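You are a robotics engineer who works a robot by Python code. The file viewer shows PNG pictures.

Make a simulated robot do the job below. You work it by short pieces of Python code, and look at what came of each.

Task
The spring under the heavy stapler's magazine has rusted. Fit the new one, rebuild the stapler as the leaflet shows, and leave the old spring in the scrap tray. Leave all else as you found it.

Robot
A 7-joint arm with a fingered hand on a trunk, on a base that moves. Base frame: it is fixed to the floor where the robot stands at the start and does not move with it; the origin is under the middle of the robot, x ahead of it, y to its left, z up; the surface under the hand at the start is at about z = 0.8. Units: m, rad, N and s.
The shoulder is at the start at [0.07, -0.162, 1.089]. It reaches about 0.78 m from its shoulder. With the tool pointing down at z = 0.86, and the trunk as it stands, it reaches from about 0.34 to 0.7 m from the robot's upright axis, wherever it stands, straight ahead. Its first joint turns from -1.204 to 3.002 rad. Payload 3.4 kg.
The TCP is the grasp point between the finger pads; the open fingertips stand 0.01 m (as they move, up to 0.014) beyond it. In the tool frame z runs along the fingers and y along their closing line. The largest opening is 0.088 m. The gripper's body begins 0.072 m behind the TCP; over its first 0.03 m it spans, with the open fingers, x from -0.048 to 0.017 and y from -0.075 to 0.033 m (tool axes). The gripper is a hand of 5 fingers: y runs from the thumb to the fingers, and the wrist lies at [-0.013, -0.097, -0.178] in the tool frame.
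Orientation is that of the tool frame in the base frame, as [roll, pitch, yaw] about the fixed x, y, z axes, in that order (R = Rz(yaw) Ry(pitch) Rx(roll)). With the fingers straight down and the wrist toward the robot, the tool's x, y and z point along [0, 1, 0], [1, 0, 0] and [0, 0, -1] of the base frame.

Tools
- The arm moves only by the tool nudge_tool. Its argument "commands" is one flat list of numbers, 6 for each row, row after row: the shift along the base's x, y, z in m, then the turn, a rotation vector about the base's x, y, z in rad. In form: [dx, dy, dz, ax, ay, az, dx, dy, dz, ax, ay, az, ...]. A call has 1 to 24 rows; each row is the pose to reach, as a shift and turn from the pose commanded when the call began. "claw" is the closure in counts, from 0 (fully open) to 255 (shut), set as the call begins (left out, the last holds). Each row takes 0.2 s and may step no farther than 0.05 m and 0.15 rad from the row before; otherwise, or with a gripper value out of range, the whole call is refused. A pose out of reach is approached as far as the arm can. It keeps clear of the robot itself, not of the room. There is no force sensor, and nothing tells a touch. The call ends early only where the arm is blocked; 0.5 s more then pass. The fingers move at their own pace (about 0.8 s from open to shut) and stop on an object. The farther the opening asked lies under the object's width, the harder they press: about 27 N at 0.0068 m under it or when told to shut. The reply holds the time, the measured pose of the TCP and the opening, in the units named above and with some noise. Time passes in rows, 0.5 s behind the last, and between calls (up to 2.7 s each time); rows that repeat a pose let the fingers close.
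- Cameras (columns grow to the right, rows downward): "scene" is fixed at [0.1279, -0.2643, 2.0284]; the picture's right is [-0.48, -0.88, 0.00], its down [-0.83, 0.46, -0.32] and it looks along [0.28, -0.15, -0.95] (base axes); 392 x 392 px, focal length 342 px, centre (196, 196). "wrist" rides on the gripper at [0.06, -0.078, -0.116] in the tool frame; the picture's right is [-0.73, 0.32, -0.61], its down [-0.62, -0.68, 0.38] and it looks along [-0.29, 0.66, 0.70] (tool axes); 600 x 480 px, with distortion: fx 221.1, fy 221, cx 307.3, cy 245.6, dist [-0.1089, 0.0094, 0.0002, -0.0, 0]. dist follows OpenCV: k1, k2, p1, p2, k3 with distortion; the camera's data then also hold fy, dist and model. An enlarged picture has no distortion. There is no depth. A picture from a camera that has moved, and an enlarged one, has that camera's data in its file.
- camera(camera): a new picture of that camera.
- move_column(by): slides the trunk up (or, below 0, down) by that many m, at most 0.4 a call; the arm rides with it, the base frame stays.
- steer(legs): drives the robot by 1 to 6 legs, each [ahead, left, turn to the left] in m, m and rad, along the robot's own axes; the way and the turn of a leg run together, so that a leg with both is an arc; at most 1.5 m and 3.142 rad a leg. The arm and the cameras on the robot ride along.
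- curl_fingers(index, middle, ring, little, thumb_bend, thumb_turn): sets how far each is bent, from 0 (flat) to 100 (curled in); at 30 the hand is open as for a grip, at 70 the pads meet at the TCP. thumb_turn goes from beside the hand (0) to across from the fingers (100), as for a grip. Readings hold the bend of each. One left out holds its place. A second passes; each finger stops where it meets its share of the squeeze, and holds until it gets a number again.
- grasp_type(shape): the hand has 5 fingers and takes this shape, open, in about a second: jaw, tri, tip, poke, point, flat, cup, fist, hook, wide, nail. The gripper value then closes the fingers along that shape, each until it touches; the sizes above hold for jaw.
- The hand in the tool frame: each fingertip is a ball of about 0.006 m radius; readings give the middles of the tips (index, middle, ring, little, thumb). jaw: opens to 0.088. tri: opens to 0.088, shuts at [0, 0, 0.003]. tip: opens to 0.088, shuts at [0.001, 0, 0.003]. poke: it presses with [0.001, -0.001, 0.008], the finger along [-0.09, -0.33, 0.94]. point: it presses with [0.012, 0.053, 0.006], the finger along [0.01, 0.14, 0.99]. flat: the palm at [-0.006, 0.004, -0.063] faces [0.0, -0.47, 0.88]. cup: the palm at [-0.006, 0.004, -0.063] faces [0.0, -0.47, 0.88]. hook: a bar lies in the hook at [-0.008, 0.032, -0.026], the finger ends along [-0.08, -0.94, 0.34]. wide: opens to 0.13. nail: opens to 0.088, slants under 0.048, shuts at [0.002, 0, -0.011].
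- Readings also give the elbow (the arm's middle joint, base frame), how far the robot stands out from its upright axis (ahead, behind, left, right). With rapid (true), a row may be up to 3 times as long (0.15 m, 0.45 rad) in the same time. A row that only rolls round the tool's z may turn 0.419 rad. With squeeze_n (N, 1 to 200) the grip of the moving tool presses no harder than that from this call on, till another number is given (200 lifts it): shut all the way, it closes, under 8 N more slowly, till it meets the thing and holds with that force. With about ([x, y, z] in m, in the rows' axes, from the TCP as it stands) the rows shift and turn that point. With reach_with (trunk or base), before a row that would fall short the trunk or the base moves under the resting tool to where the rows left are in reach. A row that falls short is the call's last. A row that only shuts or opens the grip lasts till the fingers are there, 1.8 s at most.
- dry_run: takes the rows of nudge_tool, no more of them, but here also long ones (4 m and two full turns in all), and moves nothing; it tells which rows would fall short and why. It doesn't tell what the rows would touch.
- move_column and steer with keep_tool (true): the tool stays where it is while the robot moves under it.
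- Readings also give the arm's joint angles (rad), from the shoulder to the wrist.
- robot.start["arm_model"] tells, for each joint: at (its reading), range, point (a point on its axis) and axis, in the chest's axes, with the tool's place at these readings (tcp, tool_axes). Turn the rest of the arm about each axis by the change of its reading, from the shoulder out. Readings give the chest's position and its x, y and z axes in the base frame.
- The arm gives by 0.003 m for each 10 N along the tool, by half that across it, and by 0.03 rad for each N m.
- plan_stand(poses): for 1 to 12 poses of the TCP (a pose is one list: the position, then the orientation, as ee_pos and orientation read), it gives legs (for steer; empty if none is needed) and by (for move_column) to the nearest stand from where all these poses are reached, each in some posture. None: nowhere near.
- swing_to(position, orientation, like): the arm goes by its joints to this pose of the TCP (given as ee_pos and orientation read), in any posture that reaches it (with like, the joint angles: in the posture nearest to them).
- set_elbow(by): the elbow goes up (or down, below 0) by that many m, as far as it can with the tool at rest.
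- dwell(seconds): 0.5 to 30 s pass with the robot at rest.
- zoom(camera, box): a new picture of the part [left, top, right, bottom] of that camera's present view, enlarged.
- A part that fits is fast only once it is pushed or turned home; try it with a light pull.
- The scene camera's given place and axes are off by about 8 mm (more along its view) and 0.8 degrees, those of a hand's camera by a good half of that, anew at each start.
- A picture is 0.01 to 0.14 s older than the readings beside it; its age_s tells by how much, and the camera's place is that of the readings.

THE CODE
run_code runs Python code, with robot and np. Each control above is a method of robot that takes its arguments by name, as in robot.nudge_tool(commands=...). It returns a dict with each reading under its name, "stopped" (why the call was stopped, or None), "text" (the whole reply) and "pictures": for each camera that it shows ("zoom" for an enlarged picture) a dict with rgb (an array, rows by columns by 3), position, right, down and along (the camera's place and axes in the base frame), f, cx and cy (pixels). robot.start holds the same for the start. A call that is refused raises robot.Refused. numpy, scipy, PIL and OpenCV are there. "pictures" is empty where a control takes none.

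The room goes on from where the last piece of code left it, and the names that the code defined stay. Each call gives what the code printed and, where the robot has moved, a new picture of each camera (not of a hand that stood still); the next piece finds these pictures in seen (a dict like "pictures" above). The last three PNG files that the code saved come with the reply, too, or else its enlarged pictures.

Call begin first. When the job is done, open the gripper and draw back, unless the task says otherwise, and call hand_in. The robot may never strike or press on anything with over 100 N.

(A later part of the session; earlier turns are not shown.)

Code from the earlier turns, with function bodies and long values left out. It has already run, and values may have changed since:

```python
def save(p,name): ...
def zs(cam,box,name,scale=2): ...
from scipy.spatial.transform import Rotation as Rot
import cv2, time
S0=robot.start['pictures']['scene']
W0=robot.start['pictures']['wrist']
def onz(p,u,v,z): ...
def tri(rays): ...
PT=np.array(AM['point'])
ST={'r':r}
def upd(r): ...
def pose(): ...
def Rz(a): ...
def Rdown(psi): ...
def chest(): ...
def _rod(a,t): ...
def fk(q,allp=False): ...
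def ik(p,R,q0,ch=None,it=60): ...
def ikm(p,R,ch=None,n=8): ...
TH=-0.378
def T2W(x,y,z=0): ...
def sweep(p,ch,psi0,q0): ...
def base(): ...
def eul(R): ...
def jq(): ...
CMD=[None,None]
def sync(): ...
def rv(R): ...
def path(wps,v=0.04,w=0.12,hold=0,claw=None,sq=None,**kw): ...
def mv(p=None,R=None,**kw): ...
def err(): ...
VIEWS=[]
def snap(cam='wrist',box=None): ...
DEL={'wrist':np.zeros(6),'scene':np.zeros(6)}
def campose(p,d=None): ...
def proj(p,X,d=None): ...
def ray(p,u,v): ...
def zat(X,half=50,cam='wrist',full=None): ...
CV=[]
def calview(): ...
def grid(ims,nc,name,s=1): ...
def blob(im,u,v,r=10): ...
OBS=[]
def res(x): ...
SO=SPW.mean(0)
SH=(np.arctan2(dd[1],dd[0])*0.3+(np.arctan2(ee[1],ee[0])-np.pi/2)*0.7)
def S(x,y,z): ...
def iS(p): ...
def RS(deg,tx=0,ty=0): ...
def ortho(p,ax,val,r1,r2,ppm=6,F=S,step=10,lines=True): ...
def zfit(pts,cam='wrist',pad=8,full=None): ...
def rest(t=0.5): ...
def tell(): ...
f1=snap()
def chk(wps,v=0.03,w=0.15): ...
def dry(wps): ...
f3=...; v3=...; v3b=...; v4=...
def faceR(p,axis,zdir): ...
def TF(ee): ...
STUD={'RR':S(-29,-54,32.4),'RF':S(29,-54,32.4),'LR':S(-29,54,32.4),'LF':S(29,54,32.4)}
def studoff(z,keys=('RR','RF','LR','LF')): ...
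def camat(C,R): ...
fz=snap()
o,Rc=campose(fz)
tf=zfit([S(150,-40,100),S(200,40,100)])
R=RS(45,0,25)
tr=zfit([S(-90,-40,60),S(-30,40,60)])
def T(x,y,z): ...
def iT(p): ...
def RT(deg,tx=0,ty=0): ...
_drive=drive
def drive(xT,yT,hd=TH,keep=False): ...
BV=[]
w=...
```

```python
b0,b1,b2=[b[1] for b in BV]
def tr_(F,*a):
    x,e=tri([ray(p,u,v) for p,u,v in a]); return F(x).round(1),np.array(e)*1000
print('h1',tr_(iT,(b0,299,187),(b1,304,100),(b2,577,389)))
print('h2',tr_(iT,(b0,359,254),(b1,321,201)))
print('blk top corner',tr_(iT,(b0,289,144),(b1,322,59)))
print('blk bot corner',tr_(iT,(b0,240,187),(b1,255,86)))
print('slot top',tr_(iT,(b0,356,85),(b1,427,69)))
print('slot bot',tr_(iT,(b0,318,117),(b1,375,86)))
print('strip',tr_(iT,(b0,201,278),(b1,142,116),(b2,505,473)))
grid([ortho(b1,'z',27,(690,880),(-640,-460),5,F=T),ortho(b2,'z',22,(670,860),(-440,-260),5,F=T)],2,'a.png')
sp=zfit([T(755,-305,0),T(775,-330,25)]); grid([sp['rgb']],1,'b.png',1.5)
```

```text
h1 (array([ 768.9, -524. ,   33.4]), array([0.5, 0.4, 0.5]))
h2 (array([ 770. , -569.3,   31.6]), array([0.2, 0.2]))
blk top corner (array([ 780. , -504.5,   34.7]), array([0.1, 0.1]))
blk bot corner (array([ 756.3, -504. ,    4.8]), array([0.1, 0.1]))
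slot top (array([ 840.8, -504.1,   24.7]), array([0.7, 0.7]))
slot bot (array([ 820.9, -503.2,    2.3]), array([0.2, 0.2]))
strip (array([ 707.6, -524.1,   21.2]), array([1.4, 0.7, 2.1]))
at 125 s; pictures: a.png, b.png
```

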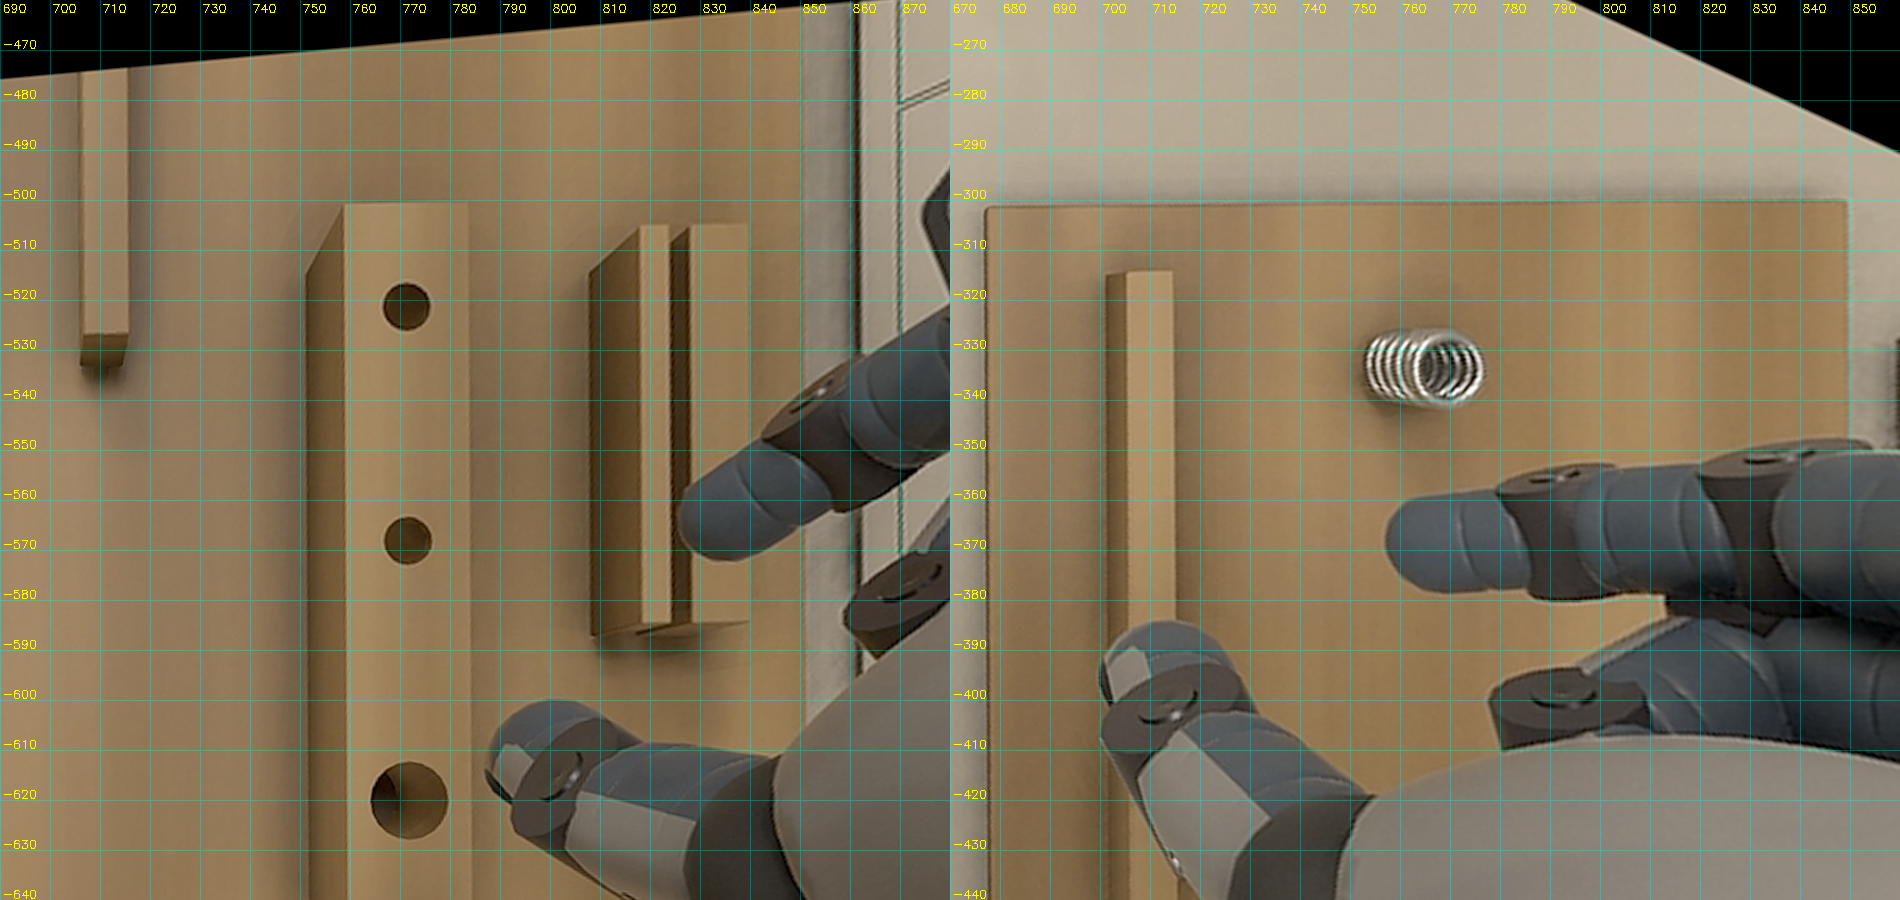

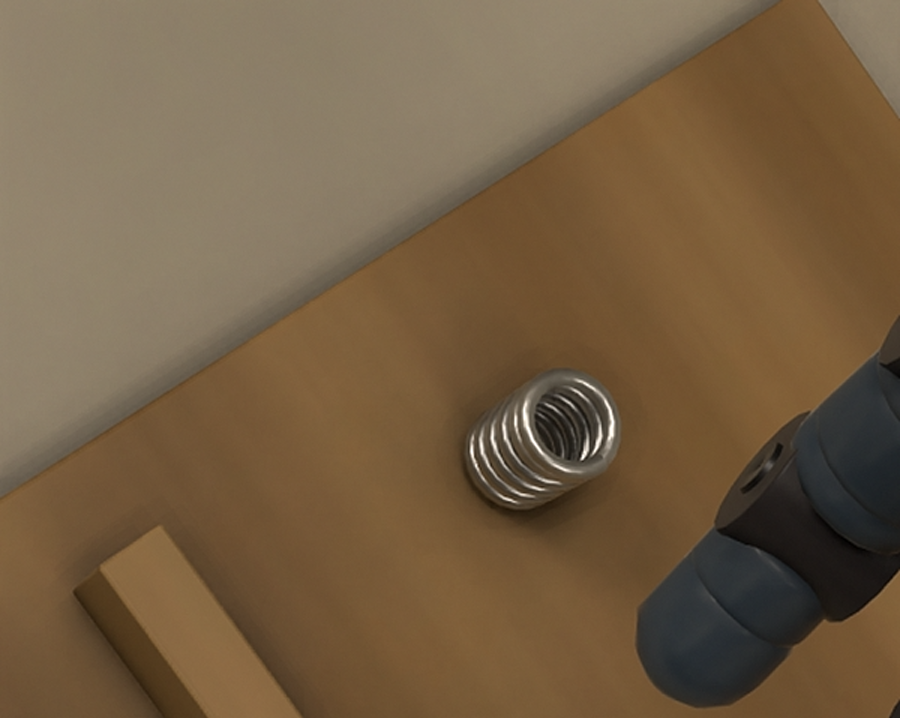

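```python
def caps(a,b,ra,rb=None,n=None):
    a=np.array(a,float);b=np.array(b,float);rb=ra if rb is None else rb;n=n or int(np.linalg.norm(b-a)/4)+2
    t=np.linspace(0,1,n)[:,None]; return np.c_[a+(b-a)*t,ra+(rb-ra)*t]
def hand(w,shape='tip'):
    c=w/2+6; D=lambda z:(c-19)*(z+69)/72.; H={}
    def fing(x0,x1,dz=0):
        P=[(x0,c,3+dz),(x0+(x1-x0)*.15,26.5+D(-8),-8+dz),(x0+(x1-x0)*.45,32+D(-29),-29+dz),(x1,26,-69+min(dz,0)*.4)]
        return np.vstack([caps(P[0],P[1],6,6.5),caps(P[1],P[2],6.5,7),caps(P[2],P[3],7,7.5)])
    def curl(P): return np.vstack([caps(P[i],P[i+1],6.5) for i in range(3)])
    H['index']=fing({'tip':0,'tri':6.7,'jaw':5.3}[shape],6)
    H['middle']=curl([(-11,26,-70),(-11,27,-28),(-9,2,-27),(-8,-4,-39)]) if shape=='tip' else fing(-7 if shape=='tri' else -8.5,-10)
    H['ring']=curl([(-26,24,-72),(-26,26,-32),(-23,1,-32),(-21,-6,-46)]) if shape!='jaw' else fing(-23,-26,-3)
    H['little']=curl([(-40,20,-76),(-41,22,-42),(-35,0,-40),(-31,-7,-52)]) if shape!='jaw' else fing(-36,-40,-15)
    P=[(0,-c,1.5),(0,-29-D(-14),-14),(1,-32.5-D(-43),-43),(8,-25,-78)]
    H['thumb']=np.vstack([caps(P[0],P[1],6,7.5),caps(P[1],P[2],7.5,9),caps((3,-31-D(-52),-52),P[3],11,12)])
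    H['palm']=np.vstack([caps((x,20,-73),(x,-40,-103),11,16) for x in (-36,-22,-8,4)])
    H['wrist']=caps((-15,-60,-124),(-13,-97,-178),38,42)
    H['cam']=np.vstack([caps((63,-82,-120),(68,-98,-138),17),caps((15,-65,-125),(60,-85,-130),7)])
    return H
def sbox(P,lo,hi):
    lo=np.array(lo,float);hi=np.array(hi,float);q=np.abs(P-(lo+hi)/2)-(hi-lo)/2
    return np.linalg.norm(np.maximum(q,0),axis=1)+np.minimum(q.max(1),0)
def spoly(P,poly,y0,y1):
    poly=np.array(poly,np.float32); d=-np.array([cv2.pointPolygonTest(poly,(float(a),float(b)),True) for a,b in P[:,[0,2]]])
    q=np.c_[d,np.abs(P[:,1]-(y0+y1)/2)-abs(y1-y0)/2]; return np.linalg.norm(np.maximum(q,0),axis=1)+np.minimum(q.max(1),0)
def scyl(P,x,y,r,z0,z1):
    q=np.c_[np.hypot(P[:,0]-x,P[:,1]-y)-r,np.abs(P[:,2]-(z0+z1)/2)-(z1-z0)/2]; return np.linalg.norm(np.maximum(q,0),axis=1)+np.minimum(q.max(1),0)
PLATE=[(-80,15),(44,15),(74,70),(186,82),(189,94),(186,106),(38,106),(-80,65)]
LEVER=[(186,85),(186,103),(-10,103),(-60,123),(-135,123),(-135,112),(-60,112),(-14,86)]
def toT(P): return (((P/1000)@Rz(SH).T+SO-[0,0,0.8])@Rz(-TH).T)*1000
ENV={'table':lambda P:P[:,2]+1,'base':lambda P:np.minimum(sbox(P,(-90,-66,0),(65,66,15)),sbox(P,(0,-33,0),(189,33,15))),
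'plateR':lambda P:np.minimum(spoly(P,PLATE,-15,-12),sbox(P,(-80,-65,15),(44,-12,19))),'plateL':lambda P:np.minimum(spoly(P,PLATE,12,15),sbox(P,(-80,12,15),(44,65,19))),
'lever':lambda P:np.minimum(spoly(P,LEVER,-11,11),sbox(P,(-136,-17,111),(-67,17,130))),
'mag':lambda P:np.minimum(np.minimum(sbox(P,(-73,-11,40),(166,11,63)),sbox(P,(150,-11,40),(166,11,85))),scyl(P,-5,0,8,60,86)),
'guide':lambda P:np.minimum(sbox(P,(118,-27,15),(133,27,28)),sbox(P,(145,-13,15),(173,13,26))),
'switch':lambda P:sbox(toT(P),(875,-215,0),(1100,320,400)),
'leaflet':lambda P:np.where((toT(P)[:,1]<-270)&(toT(P)[:,1]>-780),(860+0.3*P[:,2]-toT(P)[:,0])*0.95,99),
'blocks':lambda P:np.minimum(np.minimum(sbox(toT(P),(757,-645,0),(783,-502,33)),sbox(toT(P),(818,-585,0),(841,-503,25))),sbox(toT(P),(705,-527,0),(716,-313,15)))}
for k,(x,y) in dict(RR=(-29,-54),RF=(29,-54),LR=(-29,54),LF=(29,54)).items(): ENV['nut'+k]=(lambda x,y:lambda P:scyl(P,x,y,13,19,35))(x,y)
OFF=set()
def clr(p,R,w,shape='tip',skip=(),n=4):
    out=[]; Rs=Rz(-SH)@R; ps=iS(p)
    for hn,Hs in hand(w,shape).items():
        P=Hs[:,:3]@Rs.T+ps
        for en,f in ENV.items():
            if en in skip or en in OFF: continue
            out.append((round(float((f(P)-Hs[:,3]).min()),1),hn,en))
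    return sorted(out)[:n]
z=snap('wrist',[250,200,400,360]); F=TF(pose()); im=z['rgb'].copy(); o,Rc=campose(z)
def circ(im,z,X,r,col):
    o,Rc=campose(z); d=X-o; L=np.linalg.norm(d); d/=L; a=np.cross(d,[0.1,0.2,1]);a/=np.linalg.norm(a);b=np.cross(d,a);t=np.linspace(0,6.3,40)[:,None]
    cv2.polylines(im,[(proj(z,X+r*(a*np.cos(t)+b*np.sin(t)))*16).astype(np.int32)],False,col,1,cv2.LINE_AA,4)
for t in ST['r']['fingertips']: circ(im,z,F(*(np.array(t)*1000)),0.006,(255,0,0))
for hn,Hs in hand(26).items():
    if hn in('index','thumb','middle'):
        for h in Hs[::4]: circ(im,z,F(*h[:3]),h[3]/1000,(0,255,0))
grid([z['rgb'],im],2,'a.png',1.5); print(ST['r']['fingertips'],ST['r']['grip_width'])
f=snap(); 
print(tr_(iT,(S0,196.5,56),(BV[2][0],543,74)),tr_(iT,(S0,202,134.5),(BV[2][0],340,210)))
```

```text
[[-0.0002, 0.0186, 0.0032], [-0.0079, -0.0038, -0.039], [-0.0215, -0.0059, -0.0455], [-0.0306, -0.0069, -0.0518], [0.0004, -0.0195, 0.001]] 0.0268
(array([1039.1, -316.5,  264.7]), array([11.4, 11.4])) (array([ 885.9, -316.8,   -8.2]), array([9., 9.]))
at 125 s; pictures: a.png
```

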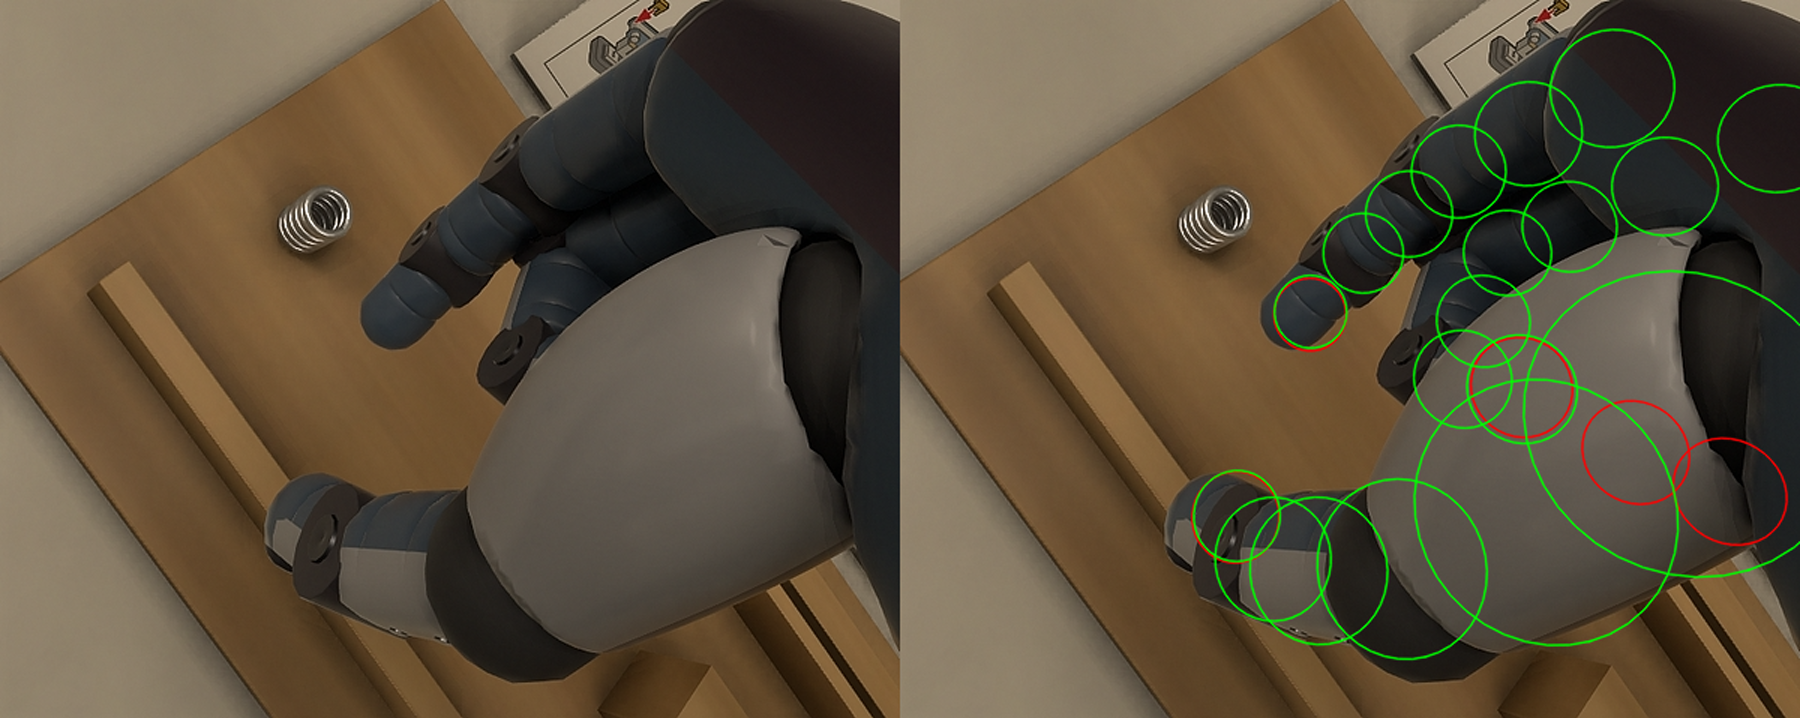

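```python
def clrpath(wps,w,shape='tip',skip=(),v=0.02):
    p0,R0=CMD;best=(999,)
    for p,R in wps:
        p=p0 if p is None else np.array(p,float);R=R0 if R is None else R
        d=rv(R@R0.T); n=int(max(1,np.ceil(np.linalg.norm(p-p0)/v),np.ceil(np.linalg.norm(d)/0.15)))
        for k in range(1,n+1): best=min(best,clr(p0+(p-p0)*k/n,Rot.from_rotvec(d*k/n).as_matrix()@R0,w,shape,skip,1)[0])
        p0,R0=p,R
    return best
mv(T(600,-500,260),RT(15,0,15))
drive(0.13,0.2)
CV2=[]
rng=np.random.default_rng(1); t0=time.time(); tries=0
def visible(C,X):
    P=iS(C)+(iS(X)-iS(C))*np.linspace(0,0.97,60)[:,None]
    return min(ENV[k](P).min() for k in('plateR','plateL','lever'))>4
while len(CV2)<36 and time.time()-t0<200:
    tries+=1
    R=RS(rng.uniform(-40,130),rng.uniform(-40,30),rng.uniform(-15,45))
    d=np.array([-0.29,0.66,0.70])+np.array([0.73,-0.32,0.61])*rng.uniform(0.2,0.6)+np.array([0.62,0.68,-0.38])*rng.uniform(-0.3,0.3); d=R@d/np.linalg.norm(d)
    if d[2]>-0.85: continue
    C=S(0,0,32)-d*rng.uniform(0.24,0.32); p=camat(C,R)
    vis=[k for k in STUD if visible(C,STUD[k])]
    if len(vis)<2 or clr(p,R,27)[0][0]<30: continue
    c=chk([(p,R)])
    if c[0]<0.12 or c[1]<0.95 or clrpath([(p,R)],27,v=0.04)[0]<30: continue
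    if not mv(p,R,hold=1): continue
    f=snap(); z=zfit([STUD[k] for k in vis],full=f,pad=12); z['vis']=vis; z['q']=jq(); z['ch']=chest(); CV2.append(z)
print(len(CV2),tries,time.time()-t0)
ims=[]
for z in CV2:
    im=z['rgb'].copy()
    for k in z['vis']: cv2.circle(im,tuple(int(a) for a in proj(z,STUD[k])),6,(255,0,0),2)
    ims.append(im)
grid(ims,6,'a.png',0.5)
```

```text
base [ 0.1955  0.1336 -0.374 ] T [0.1324 0.1963]
36 161 126.0776252746582
at 216 s; pictures: scene, wrist, a.png
```

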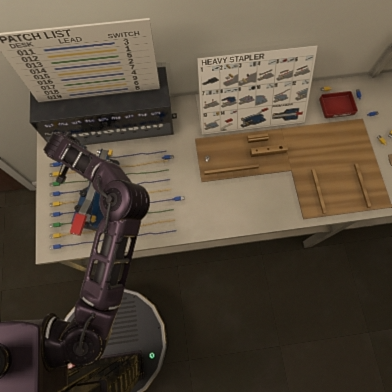

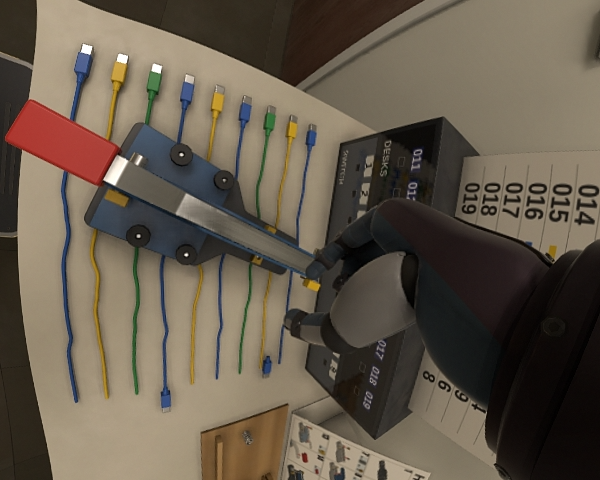

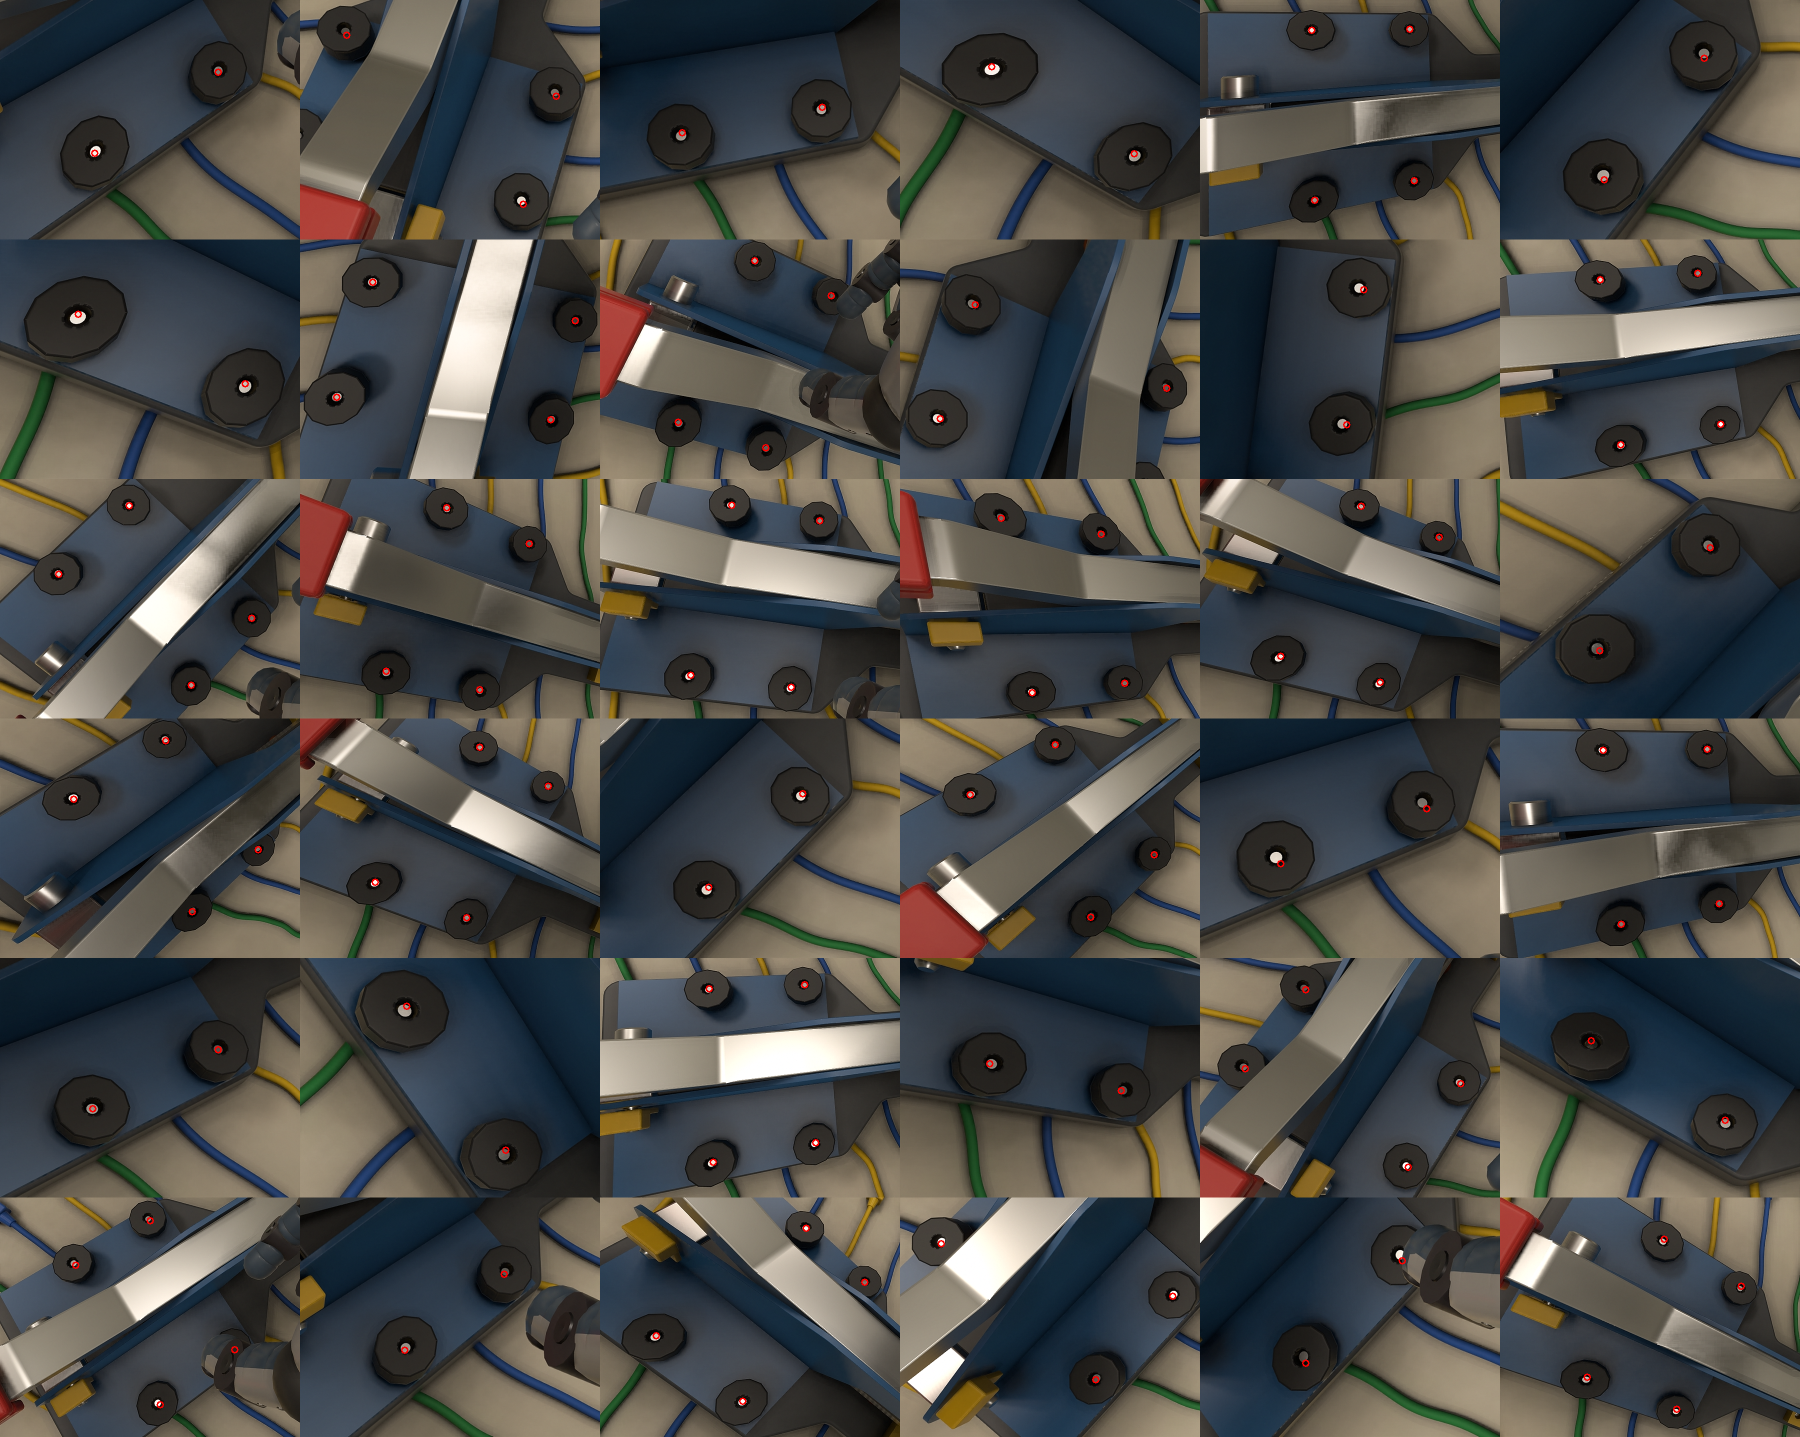

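```python
def findstud(z,X,rad=2.5):
    uv=proj(z,X); ppm=np.linalg.norm(proj(z,X+[0.001,0,0])-uv)/2+np.linalg.norm(proj(z,X+[0,0.001,0])-uv)/2
    g0=z['rgb'].astype(float).mean(2); g=np.log(g0+10); g=cv2.GaussianBlur(g,(0,0),1.2*ppm)-cv2.GaussianBlur(g,(0,0),2.4*ppm); u,v=uv.astype(int); r=int(rad*ppm)+1
    if min(u,v)<r+3.5*ppm+2 or u>598-r-3.5*ppm or v>477-r-3.5*ppm: return None
    w=g[v-r:v+r+1,u-r:u+r+1]; j,i=np.unravel_index(w.argmax(),w.shape); b,a=blob(z['rgb'],u-r+i,v-r+j,int(3.3*ppm))
    a/=ppm**2
    return b if 8.5<a<14.5 and w.max()>0.12 else None
DATA=[]
for f,z in CV: DATA.append(dict(f=f,z=z,obs={n:b for zz,n,b in OBS if zz is z}))
for z in CV2:
    o={k:findstud(z,STUD[k]) for k in z['vis']}; DATA.append(dict(f=VIEWS[z['id']-1],z=z,obs={k:v for k,v in o.items() if v is not None}))
print([len(d['obs']) for d in DATA])
mask=np.full((480,600),255,np.uint8); cv2.fillPoly(mask,[np.array([(255,300),(300,250),(315,220),(380,190),(470,210),(600,240),(600,480),(470,480),(410,340),(340,365),(260,395)])],0)
sift=cv2.SIFT_create(1500,contrastThreshold=0.02)
K=np.array([[W0['f'],0,W0['cx']],[0,W0['fy'],W0['cy']],[0,0,1]])
for d in DATA:
    g=cv2.cvtColor(d['f']['rgb'],cv2.COLOR_RGB2GRAY); kp,de=sift.detectAndCompute(g,mask); uv=np.array([k.pt for k in kp])-0.25; 
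    ok=np.array([k.size<8 for k in kp]); uv=uv[ok];de=de[ok]
    xy=cv2.undistortPointsIter(uv[:,None].astype(float),K,np.array(W0['dist'],float),None,None,(3,100,1e-9))[:,0]; b=np.c_[xy,np.ones(len(xy))]; d['b']=b/np.linalg.norm(b,axis=1)[:,None]; d['de']=de
bf=cv2.BFMatcher(); PAIRS=[]
for i in range(len(DATA)):
    oi,Ri=campose(DATA[i]['f'])
    for j in range(i):
        oj,Rj=campose(DATA[j]['f'])
        if np.linalg.norm(oi-oj)<0.02: continue
        m=[a for a,b in bf.knnMatch(DATA[i]['de'],DATA[j]['de'],k=2) if a.distance<0.7*b.distance]
        if len(m)<8: continue
        bi=DATA[i]['b'][[a.queryIdx for a in m]];bj=DATA[j]['b'][[a.trainIdx for a in m]]
        t=oi-oj; n=np.cross(t,bi@Ri.T);n/=np.linalg.norm(n,axis=1)[:,None]; e=np.abs((n*(bj@Rj.T)).sum(1)); ok=e<0.012
        if ok.sum()>=10: idx=np.nonzero(ok)[0]; idx=rng.permutation(idx)[:40]; PAIRS.append((i,j,bi[idx],bj[idx]))
print(len(PAIRS),sum(len(p[2]) for p in PAIRS))
```

```text
[4, 4, 4, 4, 4, 4, 4, 4, 2, 4, 2, 2, 2, 2, 4, 2, 2, 4, 4, 3, 2, 4, 4, 4, 4, 3, 4, 2, 4, 4, 2, 4, 2, 4, 2, 2, 4, 2, 4, 2, 3, 2, 4, 3, 2, 4]
897 26603
at 216 s; pictures: none, as the robot has not moved
```

```python
from scipy.sparse import lil_matrix
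N=len(DATA)
G0=[campose(d['f'],np.zeros(6)) for d in DATA]; EE=[d['f']['ee'][0] for d in DATA]
def poses(x):
    out=[];dR=cv2.Rodrigues(x[3:6])[0]
    for k in range(N):
        o,R=G0[k];o=o+R@x[:3];R=R@dR; e=x[12+6*k:18+6*k]; E=cv2.Rodrigues(e[3:])[0]
        w=EE[k]+np.array([0,0,0.12]); out.append((w+E@(o-w)+e[:3],E@R))
    return out
SL={'RR':(-29,-54),'RF':(29,-54),'LR':(-29,54),'LF':(29,54)}
def res2(x):
    P=poses(x);r=[]
    for k,d in enumerate(DATA):
        o,R=P[k];z=d['z']
        for n,b in d['obs'].items():
            X=x[6:9]+Rz(x[9])@np.array([SL[n][0]*x[10],SL[n][1]*x[11],0])/1000; Y=(X-o)@R
            r+=list((np.array([z['f']*Y[0]/Y[2]+z['cx'],z['f']*Y[1]/Y[2]+z['cy']])-b)/z['f']/0.0004)
    for i,j,bi,bj in PAIRS:
        t=P[i][0]-P[j][0]; a=bi@P[i][1].T;b=bj@P[j][1].T; n=np.cross(t,a);n2=np.cross(t,b)
        r+=list((n*b).sum(1)/np.sqrt((n*n).sum(1)+(n2*n2).sum(1))/0.003)
    e=x[12:].reshape(N,6)/np.array([.0006]*3+[.0015]*3)
    return np.r_[r,e.ravel()]
x0=np.r_[DEL['wrist'],SO[:2],0.8324,SH,1,1,np.zeros(6*N)]; m=len(res2(x0)); sp=lil_matrix((m,len(x0)),dtype=int); row=0
for k,d in enumerate(DATA):
    n=2*len(d['obs']); sp[row:row+n,:12]=1; sp[row:row+n,12+6*k:18+6*k]=1; row+=n
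nst=row
for i,j,bi,bj in PAIRS:
    n=len(bi); sp[row:row+n,:6]=1; sp[row:row+n,12+6*i:18+6*i]=1; sp[row:row+n,12+6*j:18+6*j]=1; row+=n
for k in range(6*N): sp[row+k,12+k]=1
from scipy.optimize._numdiff import approx_derivative,group_columns
sp=sp.tocsr(); grp=group_columns(sp); x=x0.copy(); t=time.time()
for it in range(7):
    r=res2(x); J=approx_derivative(res2,x,method='2-point',abs_step=1e-6,sparsity=(sp,grp)).toarray()
    w=np.ones(m); w[:row]=1/np.sqrt(1+(r[:row]/1.0)**2); H=(J*w[:,None]).T@(J*w[:,None]); x=x-np.linalg.solve(H,J.T@(r*w*w))
r=res2(x); print(time.time()-t,x[:12],np.sqrt(np.diag(np.linalg.inv(H)))[:12]); print(np.median(np.abs(r[:nst])),np.median(np.abs(r[nst:row])))
e=x[12:].reshape(N,6); print(e.std(0)); print((e*1000).round(1)[::2])
```

```text
124.12689447402954 [-0.0013 -0.0025  0.0059 -0.0048 -0.0029  0.0021  0.6279 -0.147   0.8338 -0.7265  1.0019  1.0028] [0.0002 0.0002 0.0004 0.0005 0.0004 0.0007 0.0002 0.0002 0.0004 0.0008 0.0015 0.0014]
0.6730431220015531 0.19050546484340053
[0.0005 0.0005 0.0005 0.0008 0.001  0.0009]
[[ 0.3  0.6 -0.6  1.4  0.1  1.3]
 [ 0.  -0.1  0.5 -0.5  1.5  1.4]
 [ 0.3  0.2 -0.3  0.4  0.1 -0.2]
 [ 0.2 -0.3  0.1 -0.1 -0.3  0.2]
 [ 0.9 -0.4 -1.1 -0.6  0.2 -0.4]
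 [ 0.5 -0.   0.1  0.9  1.2  0.7]
 [ 1.1  1.   0.   0.   1.  -0.6]
 [-0.1 -0.1  0.2 -0.6 -0.9  1.1]
 [-0.5  0.6  0.  -0.6 -1.  -0.7]
 [-0.9 -0.1 -0.7  0.4  0.1 -0.8]
 [-0.2 -0.6 -0.4  0.6  0.7  0. ]
 [ 0.3 -0.   0.   1.1 -0.1  1. ]
 [-0.1  0.4 -0.9 -0.4 -0.5 -1.3]
 [ 0.4 -0.  -0.   0.6 -0.2 -0. ]
 [-0.1 -0.5 -0.1 -0.3  1.2 -0.3]
 [ 0.8 -0.3 -0.1  0.6 -1.7  0.7]
 [-1.2 -1.6  0.5 -1.4  0.1 -0.3]
 [ 0.2 -0.  -0.1  0.8 -0.6 -0.7]
 [ 0.4  0.1  0.5 -0.1 -1.6  2.5]
 [-0.1 -0.2  0.4 -0.3 -0.6  0.9]
 [-0.7 -0.9 -0.3 -0.7 -1.5  0.1]
 [-0.  -0.3 -0.4 -1.5  1.1 -1.7]
 [-1.1 -0.4  0.3 -0.4  1.3  0.2]]
at 216 s; pictures: none, as the robot has not moved
```

```python
DEL['wrist']=x[:6].copy(); SO=np.array([x[6],x[7],0.8]); SH=float(x[9]); ZST=(x[8]-0.8)*1000
STUD={k:S(a,b,ZST) for k,(a,b) in SL.items()}
grid([ortho(v3,'y',-26.5,(155,200),(70,120),10,step=5),ortho(v3b,'y',-26.5,(-85,-40),(25,75),10,step=5),ortho(v4,'y',-26.5,(-85,-40),(25,75),10,step=5),
      ortho(tf,'z',112,(155,200),(-32,18),10,step=5),ortho(tf,'z',95,(155,200),(-15,35),10,step=5),ortho(tr,'z',69,(-85,-40),(-35,15),10,step=5)],3,'a.png')
z=snap('wrist',[250,200,400,360]); F=TF(pose()); im=z['rgb'].copy()
for t in ST['r']['fingertips']: circ(im,z,F(*(np.array(t)*1000)),0.006,(255,0,0))
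grid([im],1,'b.png',1.3)
fz=snap(); o,Rc=campose(fz); CAMT=pose()[1].T@(o-pose()[0]); print(CAMT)
def camat(C,R): return np.array(C)-R@CAMT
```

```text
[ 0.0609 -0.0721 -0.1111]
at 216 s; pictures: a.png, b.png
```

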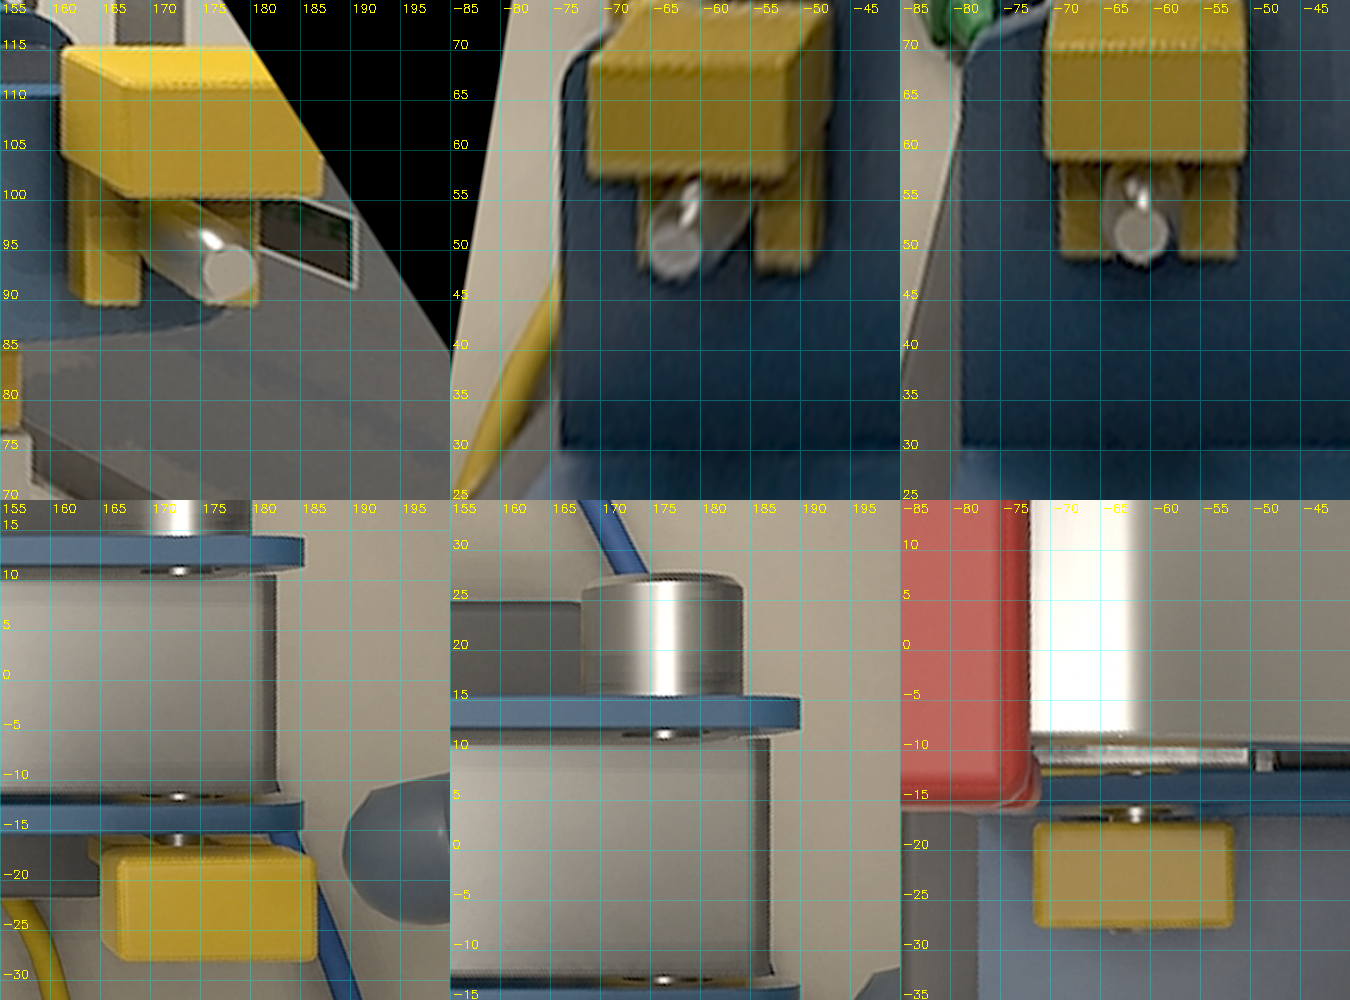

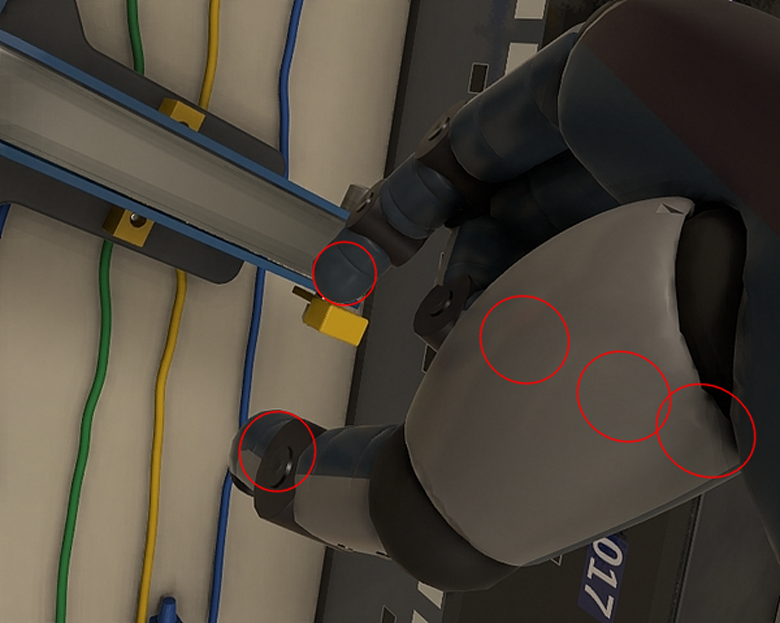

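```python
ENV['leaflet']=lambda P:np.where((toT(P)[:,1]<-290)&(toT(P)[:,1]>-780),(862+0.52*P[:,2]-toT(P)[:,0])*0.89,99)
FP=np.array([176.5,0,95]);RP=np.array([-61.5,0,52])
def Rpin(th,be):
    th,be=np.radians([th,be]); y=np.array([np.cos(be),0,-np.sin(be)]); n=np.array([np.sin(be),0,np.cos(be)]); z=-np.sin(th)*np.array([0,1,0])-np.cos(th)*n
    return Rz(SH)@np.array([np.cross(y,z),y,z]).T
def tipat(X,R,t=(0,0,2.5)): return np.array(X)-R@np.array(t)/1000
SEEDS=[[1.5,0.6,-1.7,1.5,1.5,-1.0,0.5],[1.5,0.6,-1.7,1.5,-1.6,1.0,-2.3],[1.3,0.3,-1.8,1.3,-1.8,0.9,2.3],[1.0,0.9,-1.2,1.3,2.3,-0.6,-1.2],[1.4,0.3,-1.6,1.2,0.0,-1.0,2.0],[1.4,0.3,-1.6,1.2,-0.6,0.9,0.0]]
def evalstand(poses,xT,yT,hd,h,seeds=SEEDS):
    c=T2W(xT,yT);ch=(np.array([c[0],c[1],h]),Rz(TH+np.radians(hd))); best=(-9,None)
    sh=ch[0]+ch[1]@PT[1]
    if max(np.linalg.norm(p+R@[-0.013,-0.097,-0.178]-sh) for p,R in poses)>0.60: return best
    for q in seeds:
        mm=9;q1=None
        for k,(p,R) in enumerate(poses):
            q,e,m=ik(p,R,q,ch,it=26 if k==0 else 16)
            if e>3e-3: mm=-1;break
            if q1 is None:q1=q
            el=fk(q,True)[2][3][2]+h
            mm=min(mm,m,(q[3]-0.35)*0.6,(el-0.95)*4)
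        if mm>best[0]: best=(mm,q1)
    return best
def stands(poses,ys,hds,hs=(1.1,1.2,1.3),xT=0.16,n=4,seeds=SEEDS):
    out=[]
    for y in ys:
        for hd in hds:
            for h in hs:
                m,q=evalstand(poses,xT,y,hd,h,seeds)
                if m>0: out.append((round(float(m),2),float(round(y,2)),hd,h,q.round(2).tolist()))
    out.sort(reverse=True)
    for o in out[:n]: print('   ',o)
    return out
print('leaf',np.linalg.norm(fk(np.zeros(7),True)[2][5]-PT[1]))
for th in (0,10,20):
    R=RS(0,th); print('front clip',th,clr(tipat(S(176.5,-22.5,108),R),R,30)); print('rear clip',th,clr(tipat(S(-61.5,-22.5,65),R),R,30))
    R=RT(90,0,th); print('slot',clr(tipat(T(831,-530,32),R),R,30))
for th,be in [(45,0),(60,0),(120,115),(110,100),(135,125),(150,150),(90,40),(90,60)]:
    R=Rpin(th,be); print('pin',th,be,clr(tipat(S(176.5,23,95),R),R,26,n=3),clr(tipat(S(-61.5,23,52),R),R,26,n=3,skip=('lever',)))
```

```text
leaf 0.5699499715429971
front clip 0 [(2.1, 'thumb', 'plateR'), (7.0, 'thumb', 'lever'), (7.7, 'index', 'plateR'), (10.9, 'index', 'lever')]
rear clip 0 [(-10.7, 'thumb', 'lever'), (-0.6, 'index', 'plateR'), (0.4, 'index', 'lever'), (2.0, 'thumb', 'plateR')]
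slot [(0.5, 'index', 'blocks'), (2.0, 'thumb', 'blocks'), (20.0, 'little', 'leaflet'), (26.5, 'index', 'table')]
front clip 10 [(2.2, 'thumb', 'plateR'), (7.1, 'thumb', 'lever'), (7.7, 'index', 'plateR'), (10.8, 'index', 'lever')]
rear clip 10 [(0.4, 'thumb', 'lever'), (1.4, 'index', 'plateR'), (2.1, 'thumb', 'plateR'), (5.5, 'index', 'mag')]
slot [(0.5, 'index', 'blocks'), (2.0, 'thumb', 'blocks'), (10.1, 'little', 'leaflet'), (19.7, 'palm', 'leaflet')]
front clip 20 [(2.4, 'thumb', 'plateR'), (7.2, 'thumb', 'lever'), (7.7, 'index', 'plateR'), (10.8, 'index', 'lever')]
rear clip 20 [(1.3, 'index', 'plateR'), (2.3, 'thumb', 'plateR'), (5.4, 'index', 'mag'), (9.5, 'thumb', 'mag')]
slot [(0.5, 'index', 'blocks'), (0.9, 'little', 'leaflet'), (1.9, 'thumb', 'blocks'), (4.4, 'palm', 'leaflet')]
pin 45 0 [(2.7, 'thumb', 'plateL'), (4.1, 'index', 'plateL'), (6.7, 'thumb', 'lever')] [(1.6, 'index', 'plateL'), (2.7, 'thumb', 'plateL'), (5.6, 'index', 'mag')]
pin 60 0 [(2.9, 'thumb', 'plateL'), (4.0, 'index', 'plateL'), (6.9, 'thumb', 'lever')] [(1.6, 'index', 'plateL'), (2.9, 'thumb', 'plateL'), (5.6, 'index', 'mag')]
pin 120 115 [(-5.4, 'wrist', 'switch'), (2.0, 'index', 'plateL'), (5.0, 'thumb', 'plateL')] [(0.8, 'ring', 'plateL'), (1.6, 'index', 'plateL'), (2.9, 'thumb', 'plateL')]
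pin 110 100 [(-8.0, 'wrist', 'switch'), (2.7, 'index', 'plateL'), (4.9, 'palm', 'switch')] [(-3.2, 'index', 'plateL'), (-1.3, 'ring', 'plateL'), (-0.1, 'middle', 'plateL')]
pin 135 125 [(1.7, 'index', 'plateL'), (4.1, 'thumb', 'plateL'), (5.6, 'index', 'mag')] [(1.6, 'index', 'plateL'), (2.7, 'thumb', 'plateL'), (6.2, 'index', 'mag')]
pin 150 150 [(-21.8, 'wrist', 'switch'), (1.7, 'index', 'plateL'), (4.5, 'thumb', 'plateL')] [(1.7, 'index', 'plateL'), (2.5, 'thumb', 'plateL'), (6.5, 'thumb', 'mag')]
pin 90 40 [(-9.5, 'palm', 'switch'), (-8.5, 'little', 'switch'), (-1.5, 'ring', 'switch')] [(-10.3, 'index', 'nutLR'), (1.5, 'index', 'plateL'), (1.6, 'middle', 'nutLR')]
pin 90 60 [(-12.1, 'palm', 'switch'), (-11.8, 'little', 'switch'), (-5.2, 'wrist', 'switch')] [(-7.4, 'middle', 'nutLR'), (-3.1, 'index', 'plateL'), (-1.2, 'index', 'nutLR')]
at 216 s; pictures: none, as the robot has not moved
```

```python
fl=DATA[-1]['f']
print(tr_(iT,(f1,385,61),(f3,346,161),(fl,443,117)),tr_(iT,(f1,306,143),(fl,340,143)),tr_(iT,(fl,375,437),(f1,379,414)))
print(iT(S(176.5,23,95)), iT(onz(fl,306,372,0.8)))
print(tr_(iT,(f3,451,68),(DATA[9]['f'],600,40)))
for X in [S(-90,66,0),S(-90,-66,0)]: print(iT(X))
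print('table corner',iT(onz(DATA[0]['f'],85,213,0.8)),iT(onz(DATA[9]['f'],125,167,0.8)))
```

```text
(array([896. , 256.3, 198.6]), array([1.2, 1.7, 1.8])) (array([888.2, 253.7,  10.4]), array([0.9, 0.9])) (array([692.3, -57.1, 245. ]), array([58.2, 58.2]))
[811.5845  56.4644  95.    ] [ 902.9511 -230.6623    0.    ]
(array([865.4, 141.9, 427.2]), array([10.2, 10.2]))
[575.7887 187.8858   0.    ]
[530.7124  63.8208   0.    ]
table corner [457.8635 319.6163   0.    ] [456.4003 319.9636   0.    ]
at 216 s; pictures: none, as the robot has not moved
```

```python
ENV['switch']=lambda P:np.minimum(sbox(toT(P),(888,-240,0),(1100,260,202)),sbox(toT(P),(925,-240,0),(1100,260,500)))
def Ry(a): return Rot.from_rotvec([0,np.radians(a),0]).as_matrix()
t=time.time()
for th,be in [(135,125),(120,110),(45,0)]:
    R=Rpin(th,be); ps=[(tipat(S(176.5,23,95),R),R),(tipat(S(176.5,75,95),R),R),(tipat(S(-61.5,75,52),R),R),(tipat(S(-61.5,23,52),R),R)]
    print(th,be,[clr(*p,26,n=1,skip=('plateL','lever','mag')) for p in ps]); stands(ps,[0.3,0.45,0.6],[-50,-25,0],hs=(1.1,1.25))
print(time.time()-t)
```

```text
135 125 [[(28.7, 'index', 'plateR')], [(13.1, 'wrist', 'switch')], [(16.9, 'index', 'base')], [(12.6, 'ring', 'base')]]
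120 110 [[(18.4, 'wrist', 'switch')], [(1.0, 'wrist', 'switch')], [(14.7, 'index', 'base')], [(4.3, 'ring', 'base')]]
45 0 [[(25.8, 'index', 'switch')], [(8.0, 'index', 'switch')], [(14.3, 'index', 'nutLR')], [(19.3, 'index', 'nutLR')]]
0.9587903022766113
at 216 s; pictures: none, as the robot has not moved
```

```python
def stands(poses,xys,hds,hs=(1.1,1.25),n=4,seeds=SEEDS):
    out=[]
    for xT,y in xys:
        for hd in hds:
            for h in hs:
                m,q=evalstand(poses,xT,y,hd,h,seeds)
                if m>0: out.append((round(float(m),2),xT,y,hd,h,q.round(2).tolist()))
    out.sort(reverse=True)
    for o in out[:n]: print('   ',o)
    return out
t=time.time()
XY=[(0.25,0.53),(0.35,0.6),(0.5,0.62),(0.35,0.72)]
for th,be in [(135,125),(45,0)]:
    R=Rpin(th,be); ps=[(tipat(S(176.5,23,95),R),R),(tipat(S(176.5,70,95),R),R),(tipat(S(-61.5,70,52),R),R),(tipat(S(-61.5,23,52),R),R)]
    print(th,be); stands(ps,XY,[-90,-60,-30,0],n=6)
print(time.time()-t)
```

```text
135 125
    (0.07, 0.5, 0.62, -60, 1.1, [1.76, -0.03, -2.16, 1.15, -1.76, 1.28, 1.14])
    (0.0, 0.35, 0.72, 0, 1.1, [1.19, 0.39, 1.1, 0.87, -1.24, -1.27, 3.0])
    (0.0, 0.35, 0.6, -30, 1.1, [1.69, 0.24, -2.18, 0.87, -1.71, 1.35, 1.09])
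45 0
    (0.19, 0.35, 0.72, 0, 1.25, [0.94, 1.12, -1.46, 0.87, 0.44, -0.68, 0.66])
    (0.19, 0.35, 0.72, 0, 1.1, [1.33, 1.36, -1.52, 1.22, 0.62, -0.97, 0.34])
    (0.06, 0.35, 0.72, -30, 1.1, [1.6, 0.43, -2.09, 0.69, -2.14, 0.75, -2.83])
    (0.01, 0.5, 0.62, -60, 1.25, [1.14, 0.17, -1.66, 1.17, 0.18, -1.03, 0.56])
5.088513374328613
at 216 s; pictures: none, as the robot has not moved
```

```python
t=time.time()
for th,be in [(135,125),(130,110)]:
    R=Rpin(th,be)
    print('front',th,be); stands([(tipat(S(176.5,23,95),R),R),(tipat(S(176.5,70,95),R),R),(tipat(S(166.5,70,150),R),R)],[(0.35,0.6),(0.45,0.62),(0.55,0.62),(0.45,0.75),(0.6,0.75)],[-90,-60,-30,0],hs=(1.0,1.15,1.3),n=3)
    print('rear',th,be); stands([(tipat(S(-61.5,23,52),R),R),(tipat(S(-61.5,70,52),R),R),(tipat(S(-61.5,70,120),R),R)],[(0.16,0.45),(0.16,0.6),(0.35,0.6),(0.45,0.62),(0.45,0.75),(0.3,0.8)],[-90,-60,-30,0],hs=(1.0,1.15,1.3),n=3)
print(time.time()-t)
```

```text
front 135 125
    (0.51, 0.6, 0.75, 0, 1.3, [0.55, 1.5, -1.6, 1.28, 0.87, -0.68, -1.73])
    (0.36, 0.6, 0.75, 0, 1.15, [0.81, 1.87, -1.49, 1.64, 1.02, -0.97, -2.04])
    (0.22, 0.6, 0.75, 0, 1.0, [0.63, 2.12, -1.05, 1.7, 1.33, -1.14, -2.32])
rear 135 125
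    (0.43, 0.45, 0.75, 0, 1.3, [0.34, 1.51, -1.68, 1.6, 0.41, -0.77, -1.1])
    (0.35, 0.3, 0.8, 0, 1.3, [0.91, 1.23, -1.99, 1.06, -2.16, 0.71, 1.43])
    (0.23, 0.45, 0.75, 0, 1.15, [0.99, 2.0, -1.89, 2.02, -2.48, 0.99, 1.5])
front 130 110
    (0.53, 0.6, 0.75, 0, 1.3, [0.51, 1.49, -1.65, 1.34, 0.44, -0.66, -1.1])
    (0.41, 0.6, 0.75, 0, 1.15, [0.87, 1.89, -1.62, 1.73, 0.71, -0.86, -1.58])
    (0.3, 0.45, 0.75, 0, 1.3, [1.1, 1.1, -2.2, 0.85, 1.01, -0.62, -1.51])
rear 130 110
    (0.37, 0.3, 0.8, 0, 1.3, [0.68, 1.24, -1.75, 1.13, 0.57, -0.74, -1.21])
    (0.32, 0.45, 0.75, 0, 1.3, [0.32, 1.45, -1.74, 1.61, 0.1, -0.89, -0.61])
    (0.28, 0.3, 0.8, -30, 1.3, [1.08, 0.6, -2.01, 0.82, -2.44, 0.8, 1.6])
22.45282006263733
at 216 s; pictures: none, as the robot has not moved
```

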